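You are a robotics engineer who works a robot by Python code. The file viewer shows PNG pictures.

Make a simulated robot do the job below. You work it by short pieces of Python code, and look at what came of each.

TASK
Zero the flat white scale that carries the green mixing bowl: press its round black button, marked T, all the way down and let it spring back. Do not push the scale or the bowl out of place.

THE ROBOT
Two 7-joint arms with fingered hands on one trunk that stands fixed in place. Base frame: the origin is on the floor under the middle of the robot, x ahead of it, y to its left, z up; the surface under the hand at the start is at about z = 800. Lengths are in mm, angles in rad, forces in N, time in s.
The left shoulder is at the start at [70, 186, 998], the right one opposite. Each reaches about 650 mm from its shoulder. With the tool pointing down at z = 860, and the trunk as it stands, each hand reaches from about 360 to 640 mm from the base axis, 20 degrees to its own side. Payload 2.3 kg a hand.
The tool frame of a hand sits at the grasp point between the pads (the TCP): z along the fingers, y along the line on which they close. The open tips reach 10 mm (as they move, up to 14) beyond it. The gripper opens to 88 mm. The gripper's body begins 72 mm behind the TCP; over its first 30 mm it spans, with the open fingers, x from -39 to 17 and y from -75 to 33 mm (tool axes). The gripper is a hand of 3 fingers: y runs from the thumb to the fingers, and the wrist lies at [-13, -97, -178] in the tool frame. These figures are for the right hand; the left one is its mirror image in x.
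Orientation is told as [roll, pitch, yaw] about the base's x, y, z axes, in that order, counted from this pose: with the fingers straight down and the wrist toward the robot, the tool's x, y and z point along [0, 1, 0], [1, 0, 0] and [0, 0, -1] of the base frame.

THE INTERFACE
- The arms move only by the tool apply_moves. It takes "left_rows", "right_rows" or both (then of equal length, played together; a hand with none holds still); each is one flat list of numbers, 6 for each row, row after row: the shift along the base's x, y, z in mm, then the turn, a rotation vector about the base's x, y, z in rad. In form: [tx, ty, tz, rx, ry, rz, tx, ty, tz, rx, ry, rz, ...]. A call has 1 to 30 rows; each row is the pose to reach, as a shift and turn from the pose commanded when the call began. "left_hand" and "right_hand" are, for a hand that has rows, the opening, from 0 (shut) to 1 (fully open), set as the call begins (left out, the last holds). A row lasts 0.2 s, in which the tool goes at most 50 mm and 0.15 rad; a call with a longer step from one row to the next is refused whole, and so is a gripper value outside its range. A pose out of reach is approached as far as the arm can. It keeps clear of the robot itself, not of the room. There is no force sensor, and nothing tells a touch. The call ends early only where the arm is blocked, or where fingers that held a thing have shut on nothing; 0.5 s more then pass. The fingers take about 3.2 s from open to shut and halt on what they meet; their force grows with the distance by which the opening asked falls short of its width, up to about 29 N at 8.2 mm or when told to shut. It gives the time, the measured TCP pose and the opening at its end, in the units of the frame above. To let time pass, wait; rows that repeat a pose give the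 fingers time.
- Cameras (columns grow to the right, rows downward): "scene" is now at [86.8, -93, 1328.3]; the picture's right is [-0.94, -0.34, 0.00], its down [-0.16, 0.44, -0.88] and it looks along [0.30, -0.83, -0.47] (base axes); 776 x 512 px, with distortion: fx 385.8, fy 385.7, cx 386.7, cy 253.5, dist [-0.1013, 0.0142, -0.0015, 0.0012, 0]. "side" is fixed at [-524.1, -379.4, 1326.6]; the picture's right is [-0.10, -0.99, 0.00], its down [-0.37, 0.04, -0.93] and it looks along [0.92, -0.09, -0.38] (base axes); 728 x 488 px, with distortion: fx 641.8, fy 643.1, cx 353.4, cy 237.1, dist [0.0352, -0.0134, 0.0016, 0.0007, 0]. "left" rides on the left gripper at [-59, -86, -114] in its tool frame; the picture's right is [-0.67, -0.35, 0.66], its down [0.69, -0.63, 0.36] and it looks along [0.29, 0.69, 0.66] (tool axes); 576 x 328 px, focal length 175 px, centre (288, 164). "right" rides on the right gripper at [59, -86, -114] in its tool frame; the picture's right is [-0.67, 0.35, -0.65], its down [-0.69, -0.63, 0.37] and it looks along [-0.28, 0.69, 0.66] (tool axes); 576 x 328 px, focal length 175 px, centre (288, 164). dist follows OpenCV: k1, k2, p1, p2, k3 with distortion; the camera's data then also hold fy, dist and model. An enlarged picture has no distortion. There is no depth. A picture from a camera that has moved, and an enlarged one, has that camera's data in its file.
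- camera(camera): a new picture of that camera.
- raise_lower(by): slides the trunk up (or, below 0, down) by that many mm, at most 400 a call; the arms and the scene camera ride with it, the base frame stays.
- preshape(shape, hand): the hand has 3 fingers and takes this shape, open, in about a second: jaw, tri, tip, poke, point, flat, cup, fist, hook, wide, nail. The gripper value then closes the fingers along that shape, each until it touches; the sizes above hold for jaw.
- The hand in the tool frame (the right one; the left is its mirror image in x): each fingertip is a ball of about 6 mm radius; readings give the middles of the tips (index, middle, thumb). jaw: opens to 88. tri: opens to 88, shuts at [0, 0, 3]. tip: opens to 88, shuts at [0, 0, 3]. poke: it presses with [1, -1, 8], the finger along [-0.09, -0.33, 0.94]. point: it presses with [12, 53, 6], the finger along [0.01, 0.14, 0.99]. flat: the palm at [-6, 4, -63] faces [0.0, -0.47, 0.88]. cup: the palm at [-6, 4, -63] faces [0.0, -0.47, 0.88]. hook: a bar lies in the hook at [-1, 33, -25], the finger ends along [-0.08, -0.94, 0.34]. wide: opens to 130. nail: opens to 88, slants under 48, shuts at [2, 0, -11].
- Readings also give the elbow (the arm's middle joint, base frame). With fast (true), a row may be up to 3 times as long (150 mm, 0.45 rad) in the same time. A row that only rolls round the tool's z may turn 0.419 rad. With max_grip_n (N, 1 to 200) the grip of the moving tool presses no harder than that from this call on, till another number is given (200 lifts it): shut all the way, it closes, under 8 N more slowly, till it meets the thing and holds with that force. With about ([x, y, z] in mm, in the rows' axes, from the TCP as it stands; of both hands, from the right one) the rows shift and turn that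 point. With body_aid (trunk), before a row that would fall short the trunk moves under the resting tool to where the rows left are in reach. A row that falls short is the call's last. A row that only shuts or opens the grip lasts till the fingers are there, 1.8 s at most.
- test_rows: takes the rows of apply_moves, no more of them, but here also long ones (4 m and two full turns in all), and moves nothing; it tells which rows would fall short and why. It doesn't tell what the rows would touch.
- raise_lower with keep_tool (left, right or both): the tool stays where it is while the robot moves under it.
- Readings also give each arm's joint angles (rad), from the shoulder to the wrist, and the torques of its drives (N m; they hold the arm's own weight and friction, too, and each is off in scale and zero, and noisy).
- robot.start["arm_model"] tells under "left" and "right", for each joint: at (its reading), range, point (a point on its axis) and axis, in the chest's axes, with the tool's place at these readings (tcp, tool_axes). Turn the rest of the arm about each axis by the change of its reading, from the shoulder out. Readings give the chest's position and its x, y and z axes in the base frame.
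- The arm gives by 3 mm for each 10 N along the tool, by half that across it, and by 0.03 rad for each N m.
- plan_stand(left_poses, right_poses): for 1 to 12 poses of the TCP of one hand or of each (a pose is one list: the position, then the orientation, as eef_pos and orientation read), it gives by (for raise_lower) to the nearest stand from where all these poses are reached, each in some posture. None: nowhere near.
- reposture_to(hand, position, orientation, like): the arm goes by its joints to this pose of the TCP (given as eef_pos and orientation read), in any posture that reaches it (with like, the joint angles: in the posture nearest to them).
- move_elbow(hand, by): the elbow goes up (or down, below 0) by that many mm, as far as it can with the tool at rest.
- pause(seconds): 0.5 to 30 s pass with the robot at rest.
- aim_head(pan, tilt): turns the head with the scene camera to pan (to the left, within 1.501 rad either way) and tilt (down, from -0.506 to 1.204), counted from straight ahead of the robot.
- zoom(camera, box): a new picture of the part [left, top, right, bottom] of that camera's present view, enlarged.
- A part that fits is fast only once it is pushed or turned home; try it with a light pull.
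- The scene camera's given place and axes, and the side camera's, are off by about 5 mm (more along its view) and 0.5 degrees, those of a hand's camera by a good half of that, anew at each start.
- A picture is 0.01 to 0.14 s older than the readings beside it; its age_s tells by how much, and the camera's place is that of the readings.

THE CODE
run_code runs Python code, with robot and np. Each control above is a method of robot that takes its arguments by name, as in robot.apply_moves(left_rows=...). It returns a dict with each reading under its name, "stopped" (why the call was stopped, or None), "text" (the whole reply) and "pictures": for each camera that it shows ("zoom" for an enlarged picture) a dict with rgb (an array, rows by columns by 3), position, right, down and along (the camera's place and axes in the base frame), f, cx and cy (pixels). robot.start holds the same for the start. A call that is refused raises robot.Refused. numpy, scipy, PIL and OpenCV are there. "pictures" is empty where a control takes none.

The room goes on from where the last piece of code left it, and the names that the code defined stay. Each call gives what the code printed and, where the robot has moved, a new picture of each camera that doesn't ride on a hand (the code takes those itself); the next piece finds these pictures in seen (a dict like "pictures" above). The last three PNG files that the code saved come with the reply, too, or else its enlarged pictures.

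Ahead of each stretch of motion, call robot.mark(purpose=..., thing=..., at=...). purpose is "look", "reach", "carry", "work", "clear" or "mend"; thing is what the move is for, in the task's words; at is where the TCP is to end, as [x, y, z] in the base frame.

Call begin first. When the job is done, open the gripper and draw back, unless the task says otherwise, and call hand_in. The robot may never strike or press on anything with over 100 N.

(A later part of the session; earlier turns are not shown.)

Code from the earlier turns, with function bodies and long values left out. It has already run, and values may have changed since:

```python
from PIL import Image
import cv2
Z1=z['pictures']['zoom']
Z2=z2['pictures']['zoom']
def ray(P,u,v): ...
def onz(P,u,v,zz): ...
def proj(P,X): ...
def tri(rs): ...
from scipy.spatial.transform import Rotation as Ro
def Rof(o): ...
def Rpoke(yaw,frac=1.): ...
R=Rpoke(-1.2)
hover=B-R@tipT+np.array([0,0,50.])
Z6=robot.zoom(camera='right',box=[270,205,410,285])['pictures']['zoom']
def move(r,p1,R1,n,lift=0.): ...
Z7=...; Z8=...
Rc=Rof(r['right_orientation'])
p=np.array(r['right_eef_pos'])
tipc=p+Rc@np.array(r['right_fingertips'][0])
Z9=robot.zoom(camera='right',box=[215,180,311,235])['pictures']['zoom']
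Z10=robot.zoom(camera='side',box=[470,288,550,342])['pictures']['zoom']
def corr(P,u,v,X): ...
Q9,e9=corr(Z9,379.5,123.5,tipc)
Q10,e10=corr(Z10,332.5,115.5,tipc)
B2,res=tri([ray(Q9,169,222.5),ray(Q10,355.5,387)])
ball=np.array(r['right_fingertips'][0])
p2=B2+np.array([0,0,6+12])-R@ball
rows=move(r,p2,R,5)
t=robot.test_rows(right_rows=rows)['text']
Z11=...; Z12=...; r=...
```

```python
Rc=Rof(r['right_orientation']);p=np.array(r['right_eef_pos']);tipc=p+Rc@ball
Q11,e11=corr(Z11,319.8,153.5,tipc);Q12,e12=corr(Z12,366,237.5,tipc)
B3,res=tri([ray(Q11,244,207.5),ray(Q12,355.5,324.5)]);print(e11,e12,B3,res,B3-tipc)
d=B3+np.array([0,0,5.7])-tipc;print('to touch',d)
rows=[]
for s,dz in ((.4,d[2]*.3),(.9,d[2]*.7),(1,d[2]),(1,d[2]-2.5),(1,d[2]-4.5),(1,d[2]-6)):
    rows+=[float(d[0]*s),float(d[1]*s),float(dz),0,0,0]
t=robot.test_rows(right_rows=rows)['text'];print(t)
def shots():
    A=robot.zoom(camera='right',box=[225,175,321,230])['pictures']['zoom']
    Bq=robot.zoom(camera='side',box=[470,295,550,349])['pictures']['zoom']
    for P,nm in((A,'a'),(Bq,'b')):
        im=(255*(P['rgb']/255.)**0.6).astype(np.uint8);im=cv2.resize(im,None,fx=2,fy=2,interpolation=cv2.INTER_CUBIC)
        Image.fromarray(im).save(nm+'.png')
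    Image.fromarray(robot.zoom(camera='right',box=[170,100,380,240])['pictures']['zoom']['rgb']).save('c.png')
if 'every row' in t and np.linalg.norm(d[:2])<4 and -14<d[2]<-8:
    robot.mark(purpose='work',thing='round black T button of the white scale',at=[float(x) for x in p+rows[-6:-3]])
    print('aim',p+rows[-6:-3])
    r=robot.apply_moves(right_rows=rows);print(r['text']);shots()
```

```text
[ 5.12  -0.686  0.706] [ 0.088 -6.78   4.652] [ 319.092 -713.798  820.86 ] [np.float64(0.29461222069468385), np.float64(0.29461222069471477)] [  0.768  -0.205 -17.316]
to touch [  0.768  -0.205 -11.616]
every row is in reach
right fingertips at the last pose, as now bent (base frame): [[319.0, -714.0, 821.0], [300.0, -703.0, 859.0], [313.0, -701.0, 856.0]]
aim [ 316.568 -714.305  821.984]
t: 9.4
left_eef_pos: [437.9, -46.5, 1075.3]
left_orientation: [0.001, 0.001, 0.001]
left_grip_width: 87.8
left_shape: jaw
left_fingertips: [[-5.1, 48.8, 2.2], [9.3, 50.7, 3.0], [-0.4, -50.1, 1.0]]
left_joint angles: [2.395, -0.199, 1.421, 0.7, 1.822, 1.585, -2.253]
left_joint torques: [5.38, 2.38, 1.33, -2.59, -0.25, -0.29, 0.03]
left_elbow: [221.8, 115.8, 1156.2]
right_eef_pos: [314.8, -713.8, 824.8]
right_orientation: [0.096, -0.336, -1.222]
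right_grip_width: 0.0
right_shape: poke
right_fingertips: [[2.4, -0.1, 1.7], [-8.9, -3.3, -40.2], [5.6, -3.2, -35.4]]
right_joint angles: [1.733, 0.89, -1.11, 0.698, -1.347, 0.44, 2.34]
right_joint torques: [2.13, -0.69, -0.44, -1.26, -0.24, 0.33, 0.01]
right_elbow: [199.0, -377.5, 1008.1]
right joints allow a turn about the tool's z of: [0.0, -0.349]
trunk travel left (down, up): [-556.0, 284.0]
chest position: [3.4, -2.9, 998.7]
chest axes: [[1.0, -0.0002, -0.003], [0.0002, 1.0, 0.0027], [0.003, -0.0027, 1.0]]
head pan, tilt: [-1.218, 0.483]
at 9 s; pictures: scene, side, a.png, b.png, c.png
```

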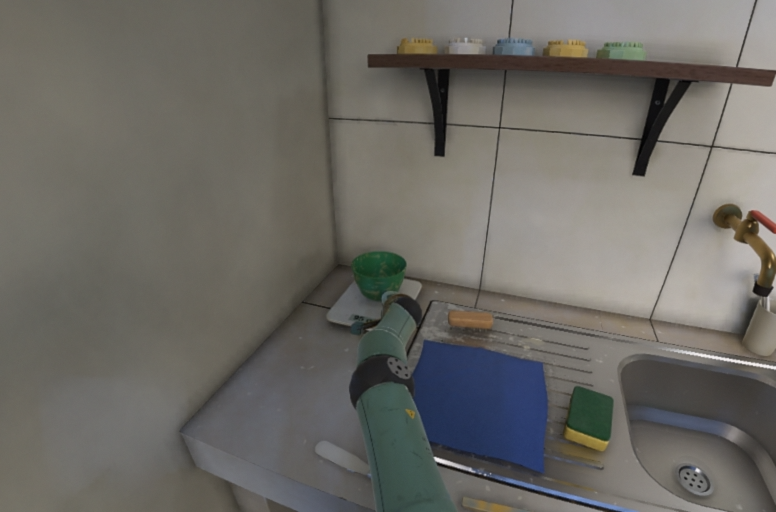

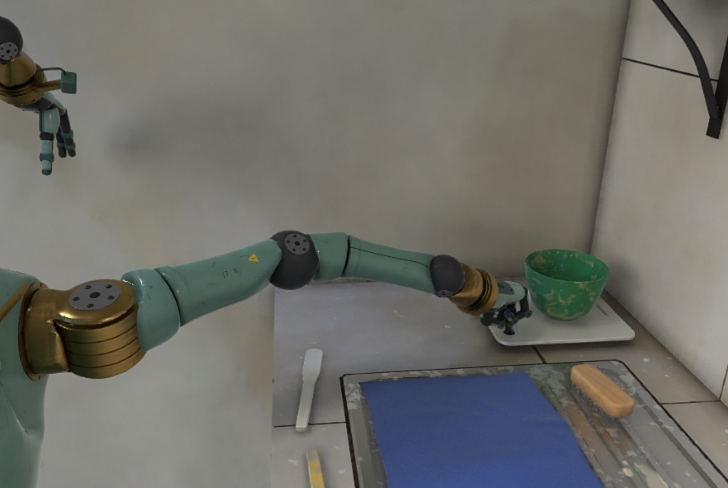

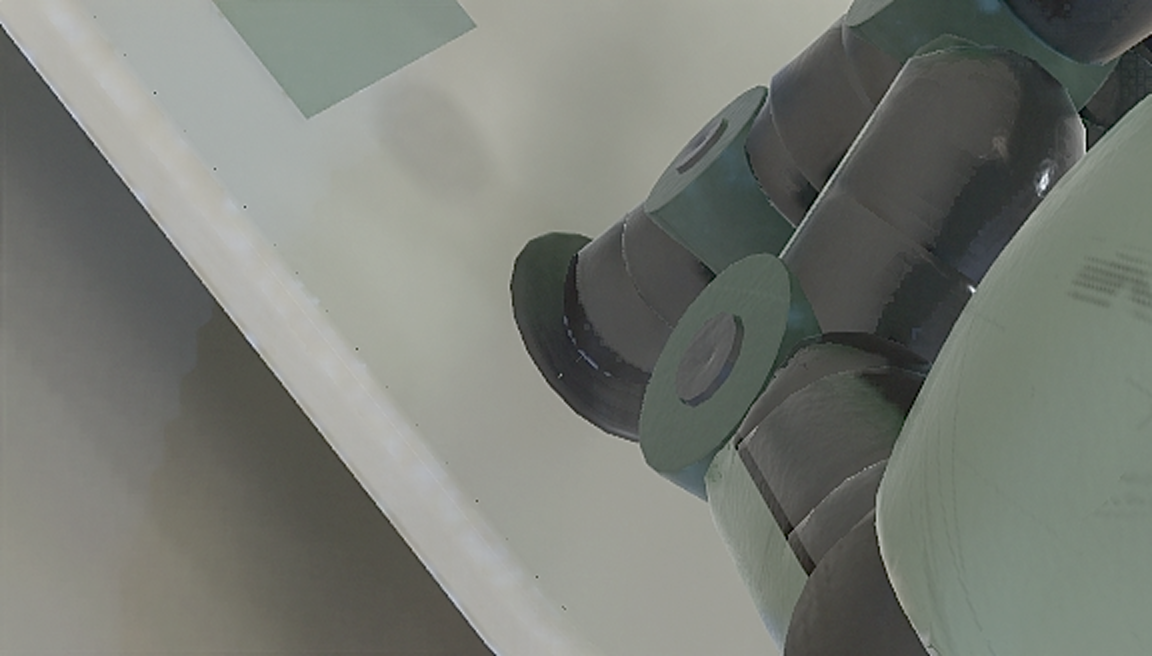

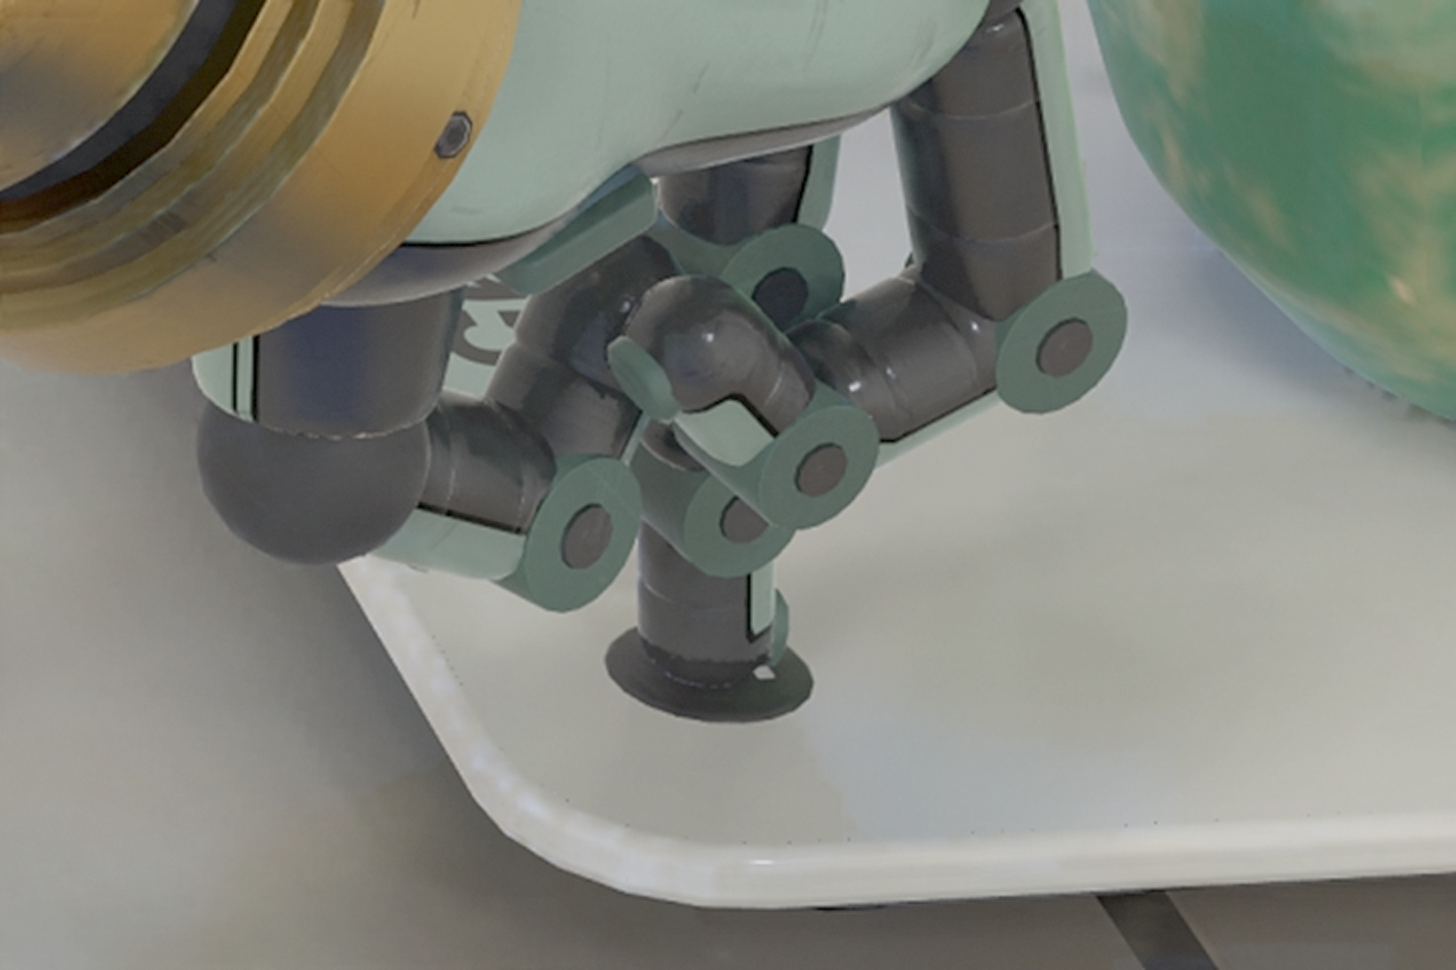

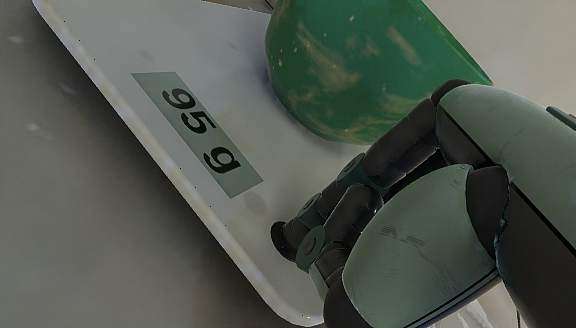

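```python
p=np.array(r['right_eef_pos'])
robot.mark(purpose='clear',thing='round black T button of the white scale',at=[316.,-714.,852.])
rows=[]
for dz in (4,12,22,30): rows+=[0,0,dz,0,0,0]
r=robot.apply_moves(right_rows=rows);print(r['text']);shots()
```

```text
t: 10.7
left_eef_pos: [437.7, -48.8, 1076.5]
left_orientation: [0.001, 0.001, 0.001]
left_grip_width: 87.8
left_shape: jaw
left_fingertips: [[-5.1, 48.8, 2.2], [9.3, 50.7, 3.0], [-0.4, -50.1, 1.0]]
left_joint angles: [2.396, -0.192, 1.422, 0.709, 1.824, 1.585, -2.25]
left_joint torques: [5.55, 3.42, 1.37, -1.89, -0.27, -0.31, 0.06]
left_elbow: [219.5, 119.8, 1156.7]
right_eef_pos: [315.7, -713.9, 853.4]
right_orientation: [0.095, -0.332, -1.222]
right_grip_width: 0.0
right_shape: poke
right_fingertips: [[1.7, -1.1, 2.8], [-8.6, -2.9, -39.2], [5.6, -3.2, -35.4]]
right_joint angles: [1.854, 0.846, -1.225, 0.764, -1.398, 0.496, 2.379]
right_joint torques: [3.96, -1.82, -1.41, -1.52, 0.3, -0.33, -0.02]
right_elbow: [204.4, -372.8, 1028.8]
right joints allow a turn about the tool's z of: [0.175, -0.349]
trunk travel left (down, up): [-556.0, 284.0]
chest position: [4.3, -5.2, 998.0]
chest axes: [[1.0, 0.0001, -0.0042], [-0.0001, 1.0, 0.0045], [0.0042, -0.0045, 1.0]]
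head pan, tilt: [-1.218, 0.483]
at 11 s; pictures: scene, side, a.png, b.png, c.png
```

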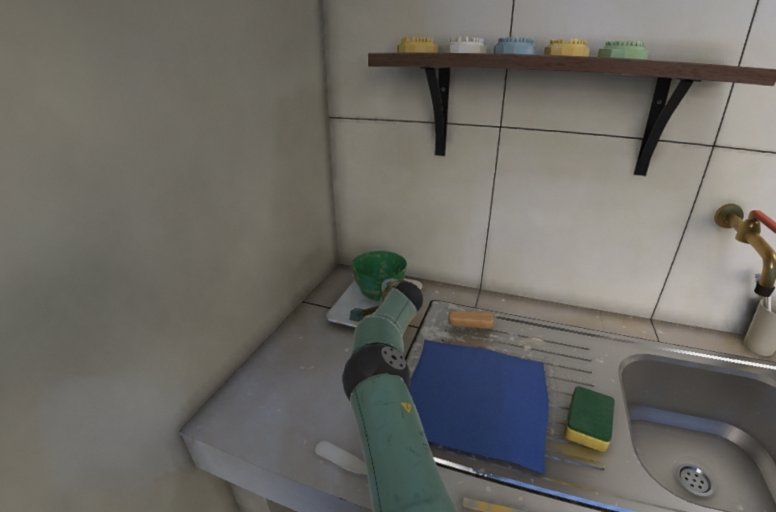

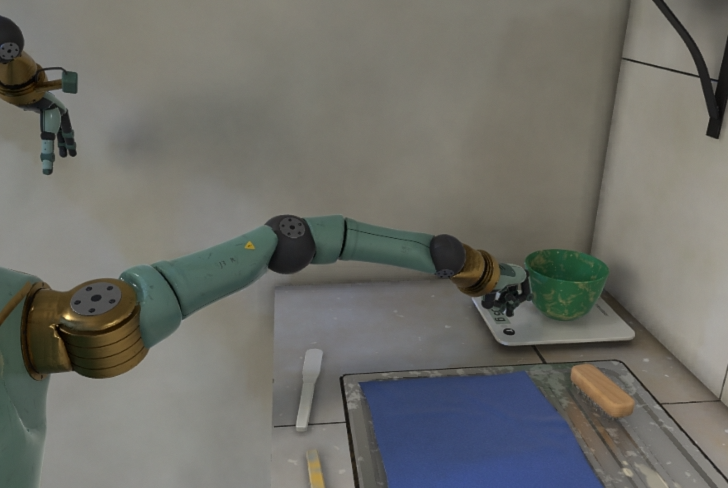

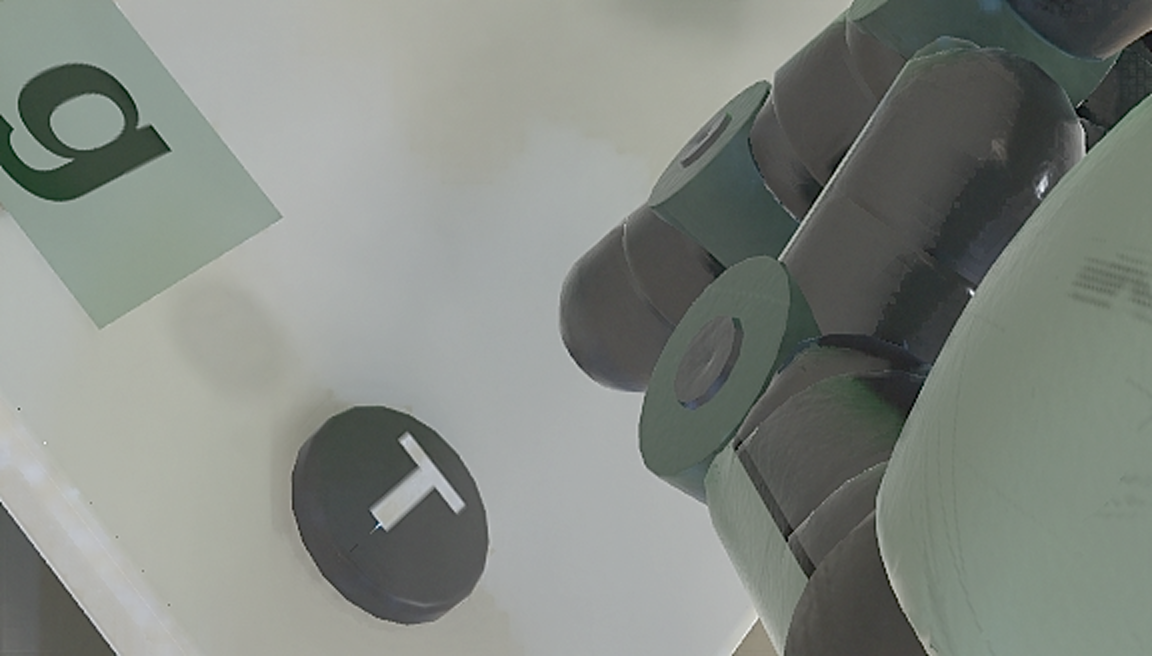

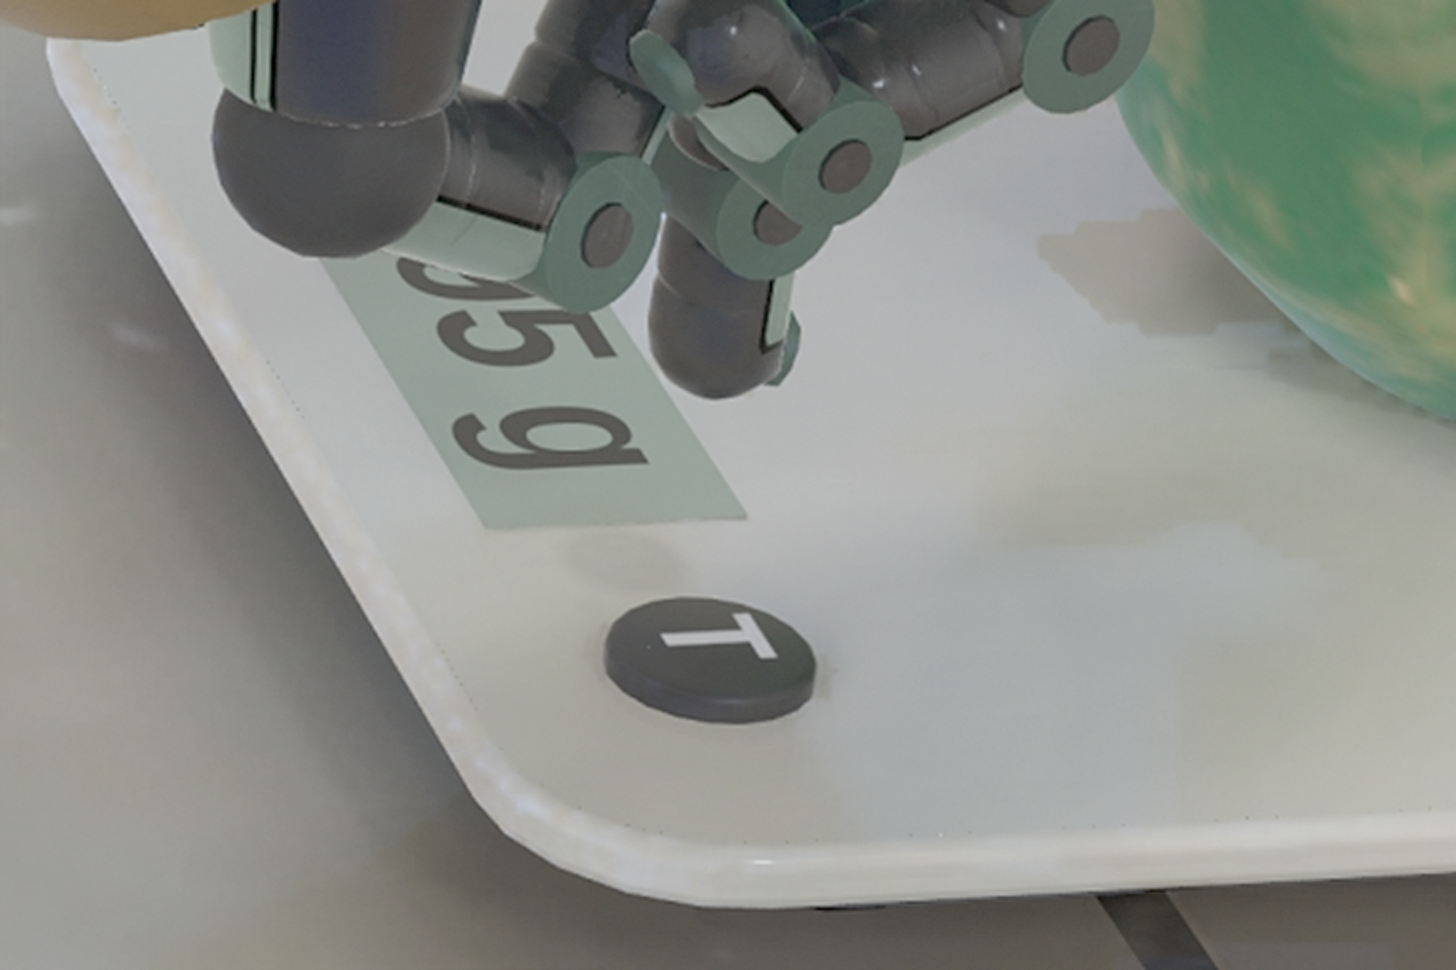

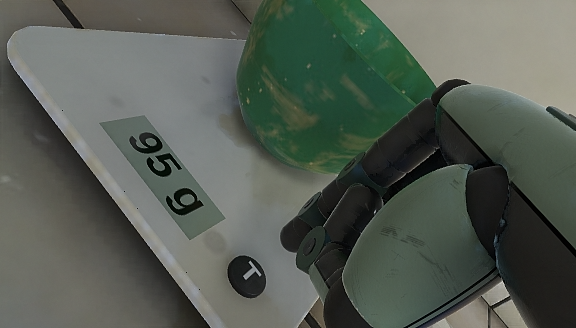

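```python
M=robot.start['arm_model']['right']
def jac(q):
    pts=np.array(M['point'],float);ax=np.array(M['axis'],float);tcp=np.array(M['tcp'],float)
    for i in range(7):
        Ri=Ro.from_rotvec(ax[i]/np.linalg.norm(ax[i])*(q[i]-M['at'][i])).as_matrix()
        for j in range(i+1,7): pts[j]=pts[i]+Ri@(pts[j]-pts[i]);ax[j]=Ri@ax[j]
        tcp=pts[i]+Ri@(tcp-pts[i])
    return np.array([np.cross(ax[i],tcp-pts[i]) for i in range(7)])/1000,tcp
J,tc=jac([1.733,0.89,-1.11,0.698,-1.347,0.44,2.34])
free=np.array([4.62,-1.59,-1.6,-1.69,0.23,-0.29,0.0])
dt=np.array([2.13,-0.69,-0.44,-1.26,-0.24,0.33,0.01])-free
print(J,tc,np.linalg.lstsq(J,dt,rcond=None)[0],dt/J[:,2])
r=robot.pause(seconds=2)
Image.fromarray(robot.zoom(camera='right',box=[170,100,380,240])['pictures']['zoom']['rgb']).save('c.png')
```

```text
[[ 0.169  0.001  0.245]
 [-0.518 -0.214 -0.086]
 [ 0.186  0.13  -0.136]
 [-0.327 -0.009 -0.196]
 [ 0.091 -0.011  0.066]
 [ 0.104  0.151 -0.087]
 [ 0.029  0.004  0.013]] [ 311.69  -708.732 -166.815] [  4.908  -9.822 -12.624] [-10.172 -10.49   -8.504  -2.193  -7.161  -7.123   0.752]
at 13 s; pictures: scene, side, c.png
```

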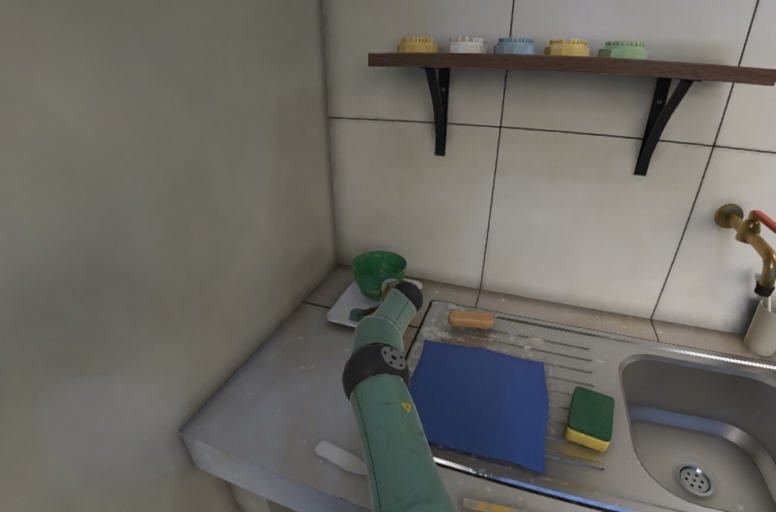

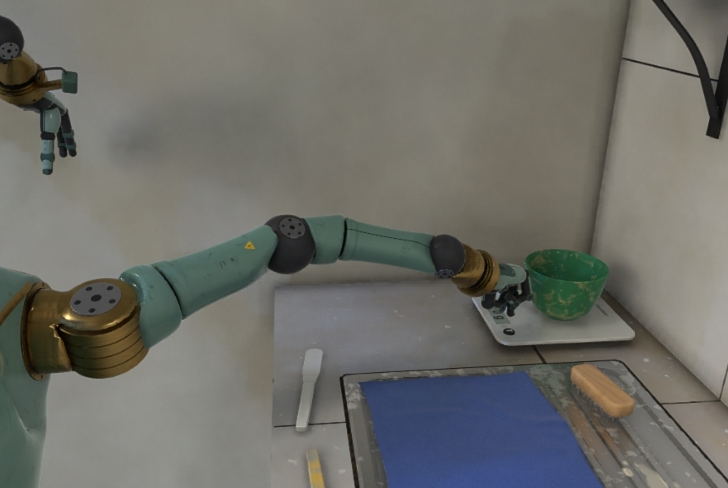

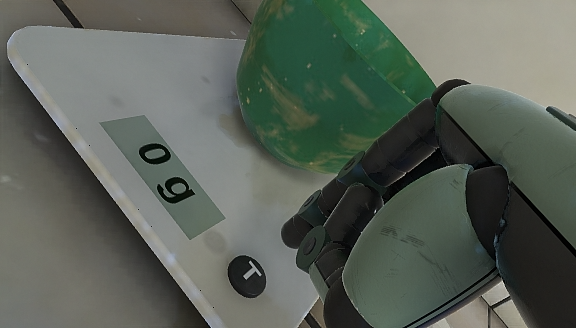

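```python
p=np.array(r['right_eef_pos']);pe=p+np.array([-45,100,95.])
rows=move(r,pe,Rof(r['right_orientation']),7)
t=robot.test_rows(right_rows=rows)['text'];print(t)
if 'every row' in t:
    robot.mark(purpose='clear',thing='white scale with the green mixing bowl',at=[float(x) for x in pe])
    r=robot.apply_moves(right_rows=rows);print(r['stopped'])
    r=robot.preshape(shape='jaw',hand='right');print(r['text'])
    F=robot.zoom(camera='side',box=[460,235,650,362])['pictures']['zoom']
    Image.fromarray(np.vstack([Z1['rgb'],F['rgb']])).save('a.png')
```

```text
every row is in reach
right fingertips at the last pose, as now bent (base frame): [[274.0, -614.0, 945.0], [255.0, -603.0, 983.0], [268.0, -601.0, 981.0]]
None
t: 16.0
left_eef_pos: [437.6, -48.4, 1076.3]
left_orientation: [0.001, 0.001, 0.001]
left_grip_width: 87.8
left_shape: jaw
left_fingertips: [[-5.1, 48.8, 2.2], [9.3, 50.7, 3.0], [-0.4, -50.1, 1.0]]
left_joint angles: [2.396, -0.195, 1.422, 0.705, 1.824, 1.585, -2.25]
left_joint torques: [5.94, 3.33, 1.22, -2.14, -0.28, -0.3, 0.05]
left_elbow: [223.0, 119.3, 1159.0]
right_eef_pos: [271.4, -613.1, 948.6]
right_orientation: [0.095, -0.334, -1.222]
right_grip_width: 78.6
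right_shape: jaw
right_fingertips: [[5.1, 47.7, 2.9], [-9.5, 42.7, 4.0], [1.4, -47.5, 2.3]]
right_joint angles: [2.32, 0.311, -1.497, 1.679, -1.232, 0.674, 1.874]
right_joint torques: [4.11, -2.43, -2.05, -2.19, 0.4, -0.07, 0.02]
right_elbow: [227.6, -280.9, 1139.9]
trunk travel left (down, up): [-556.0, 284.0]
chest position: [3.7, -4.4, 997.4]
chest axes: [[1.0, 0.0, -0.0041], [0.0, 1.0, 0.0036], [0.0041, -0.0036, 1.0]]
head pan, tilt: [-1.218, 0.483]
at 16 s; pictures: scene, side, a.png
```

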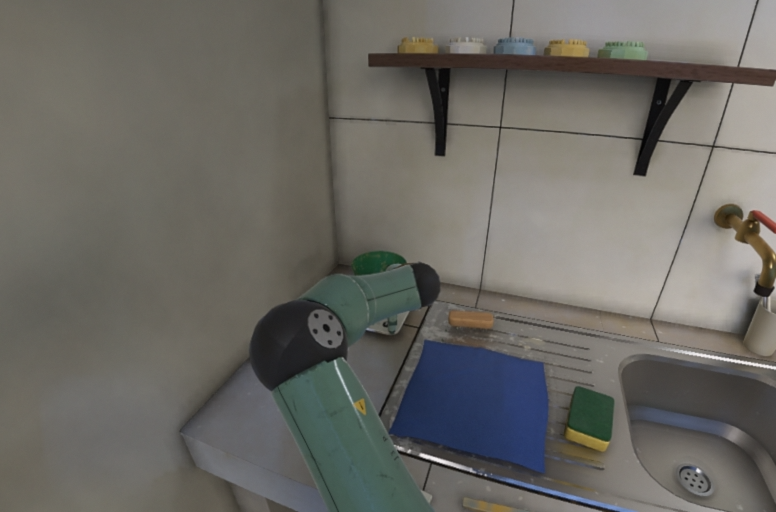

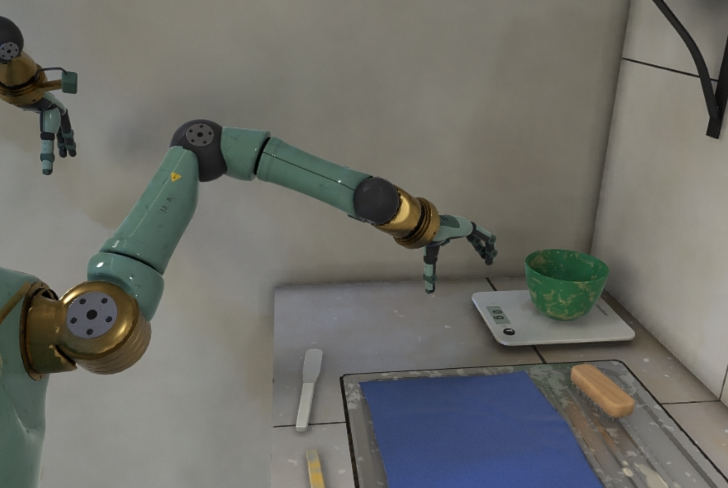

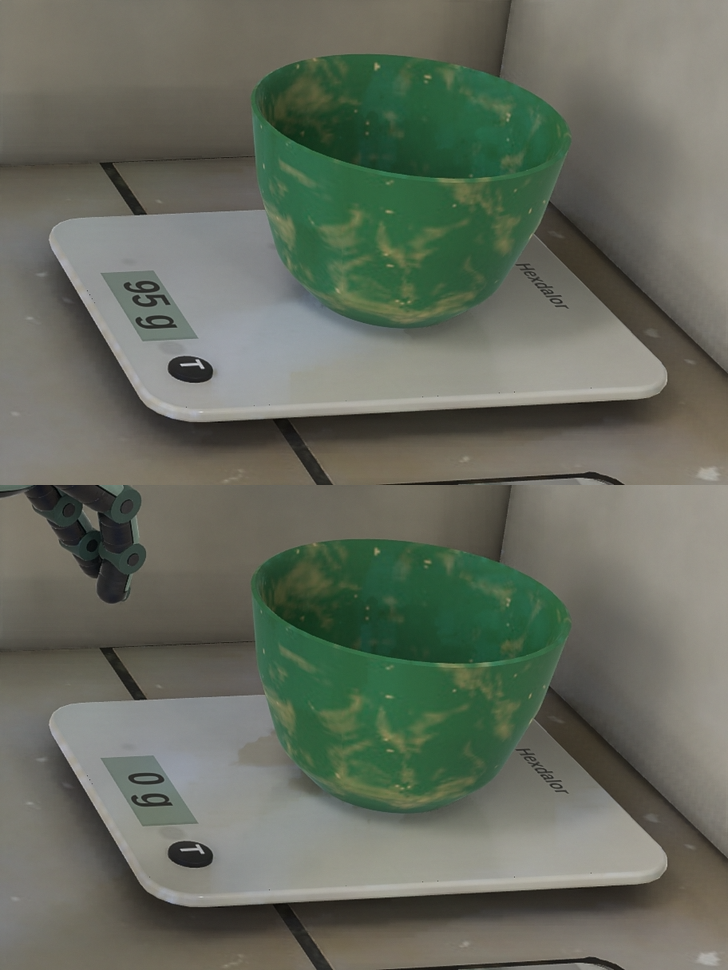

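Request:
hand_in()

```text
Handed in.
```

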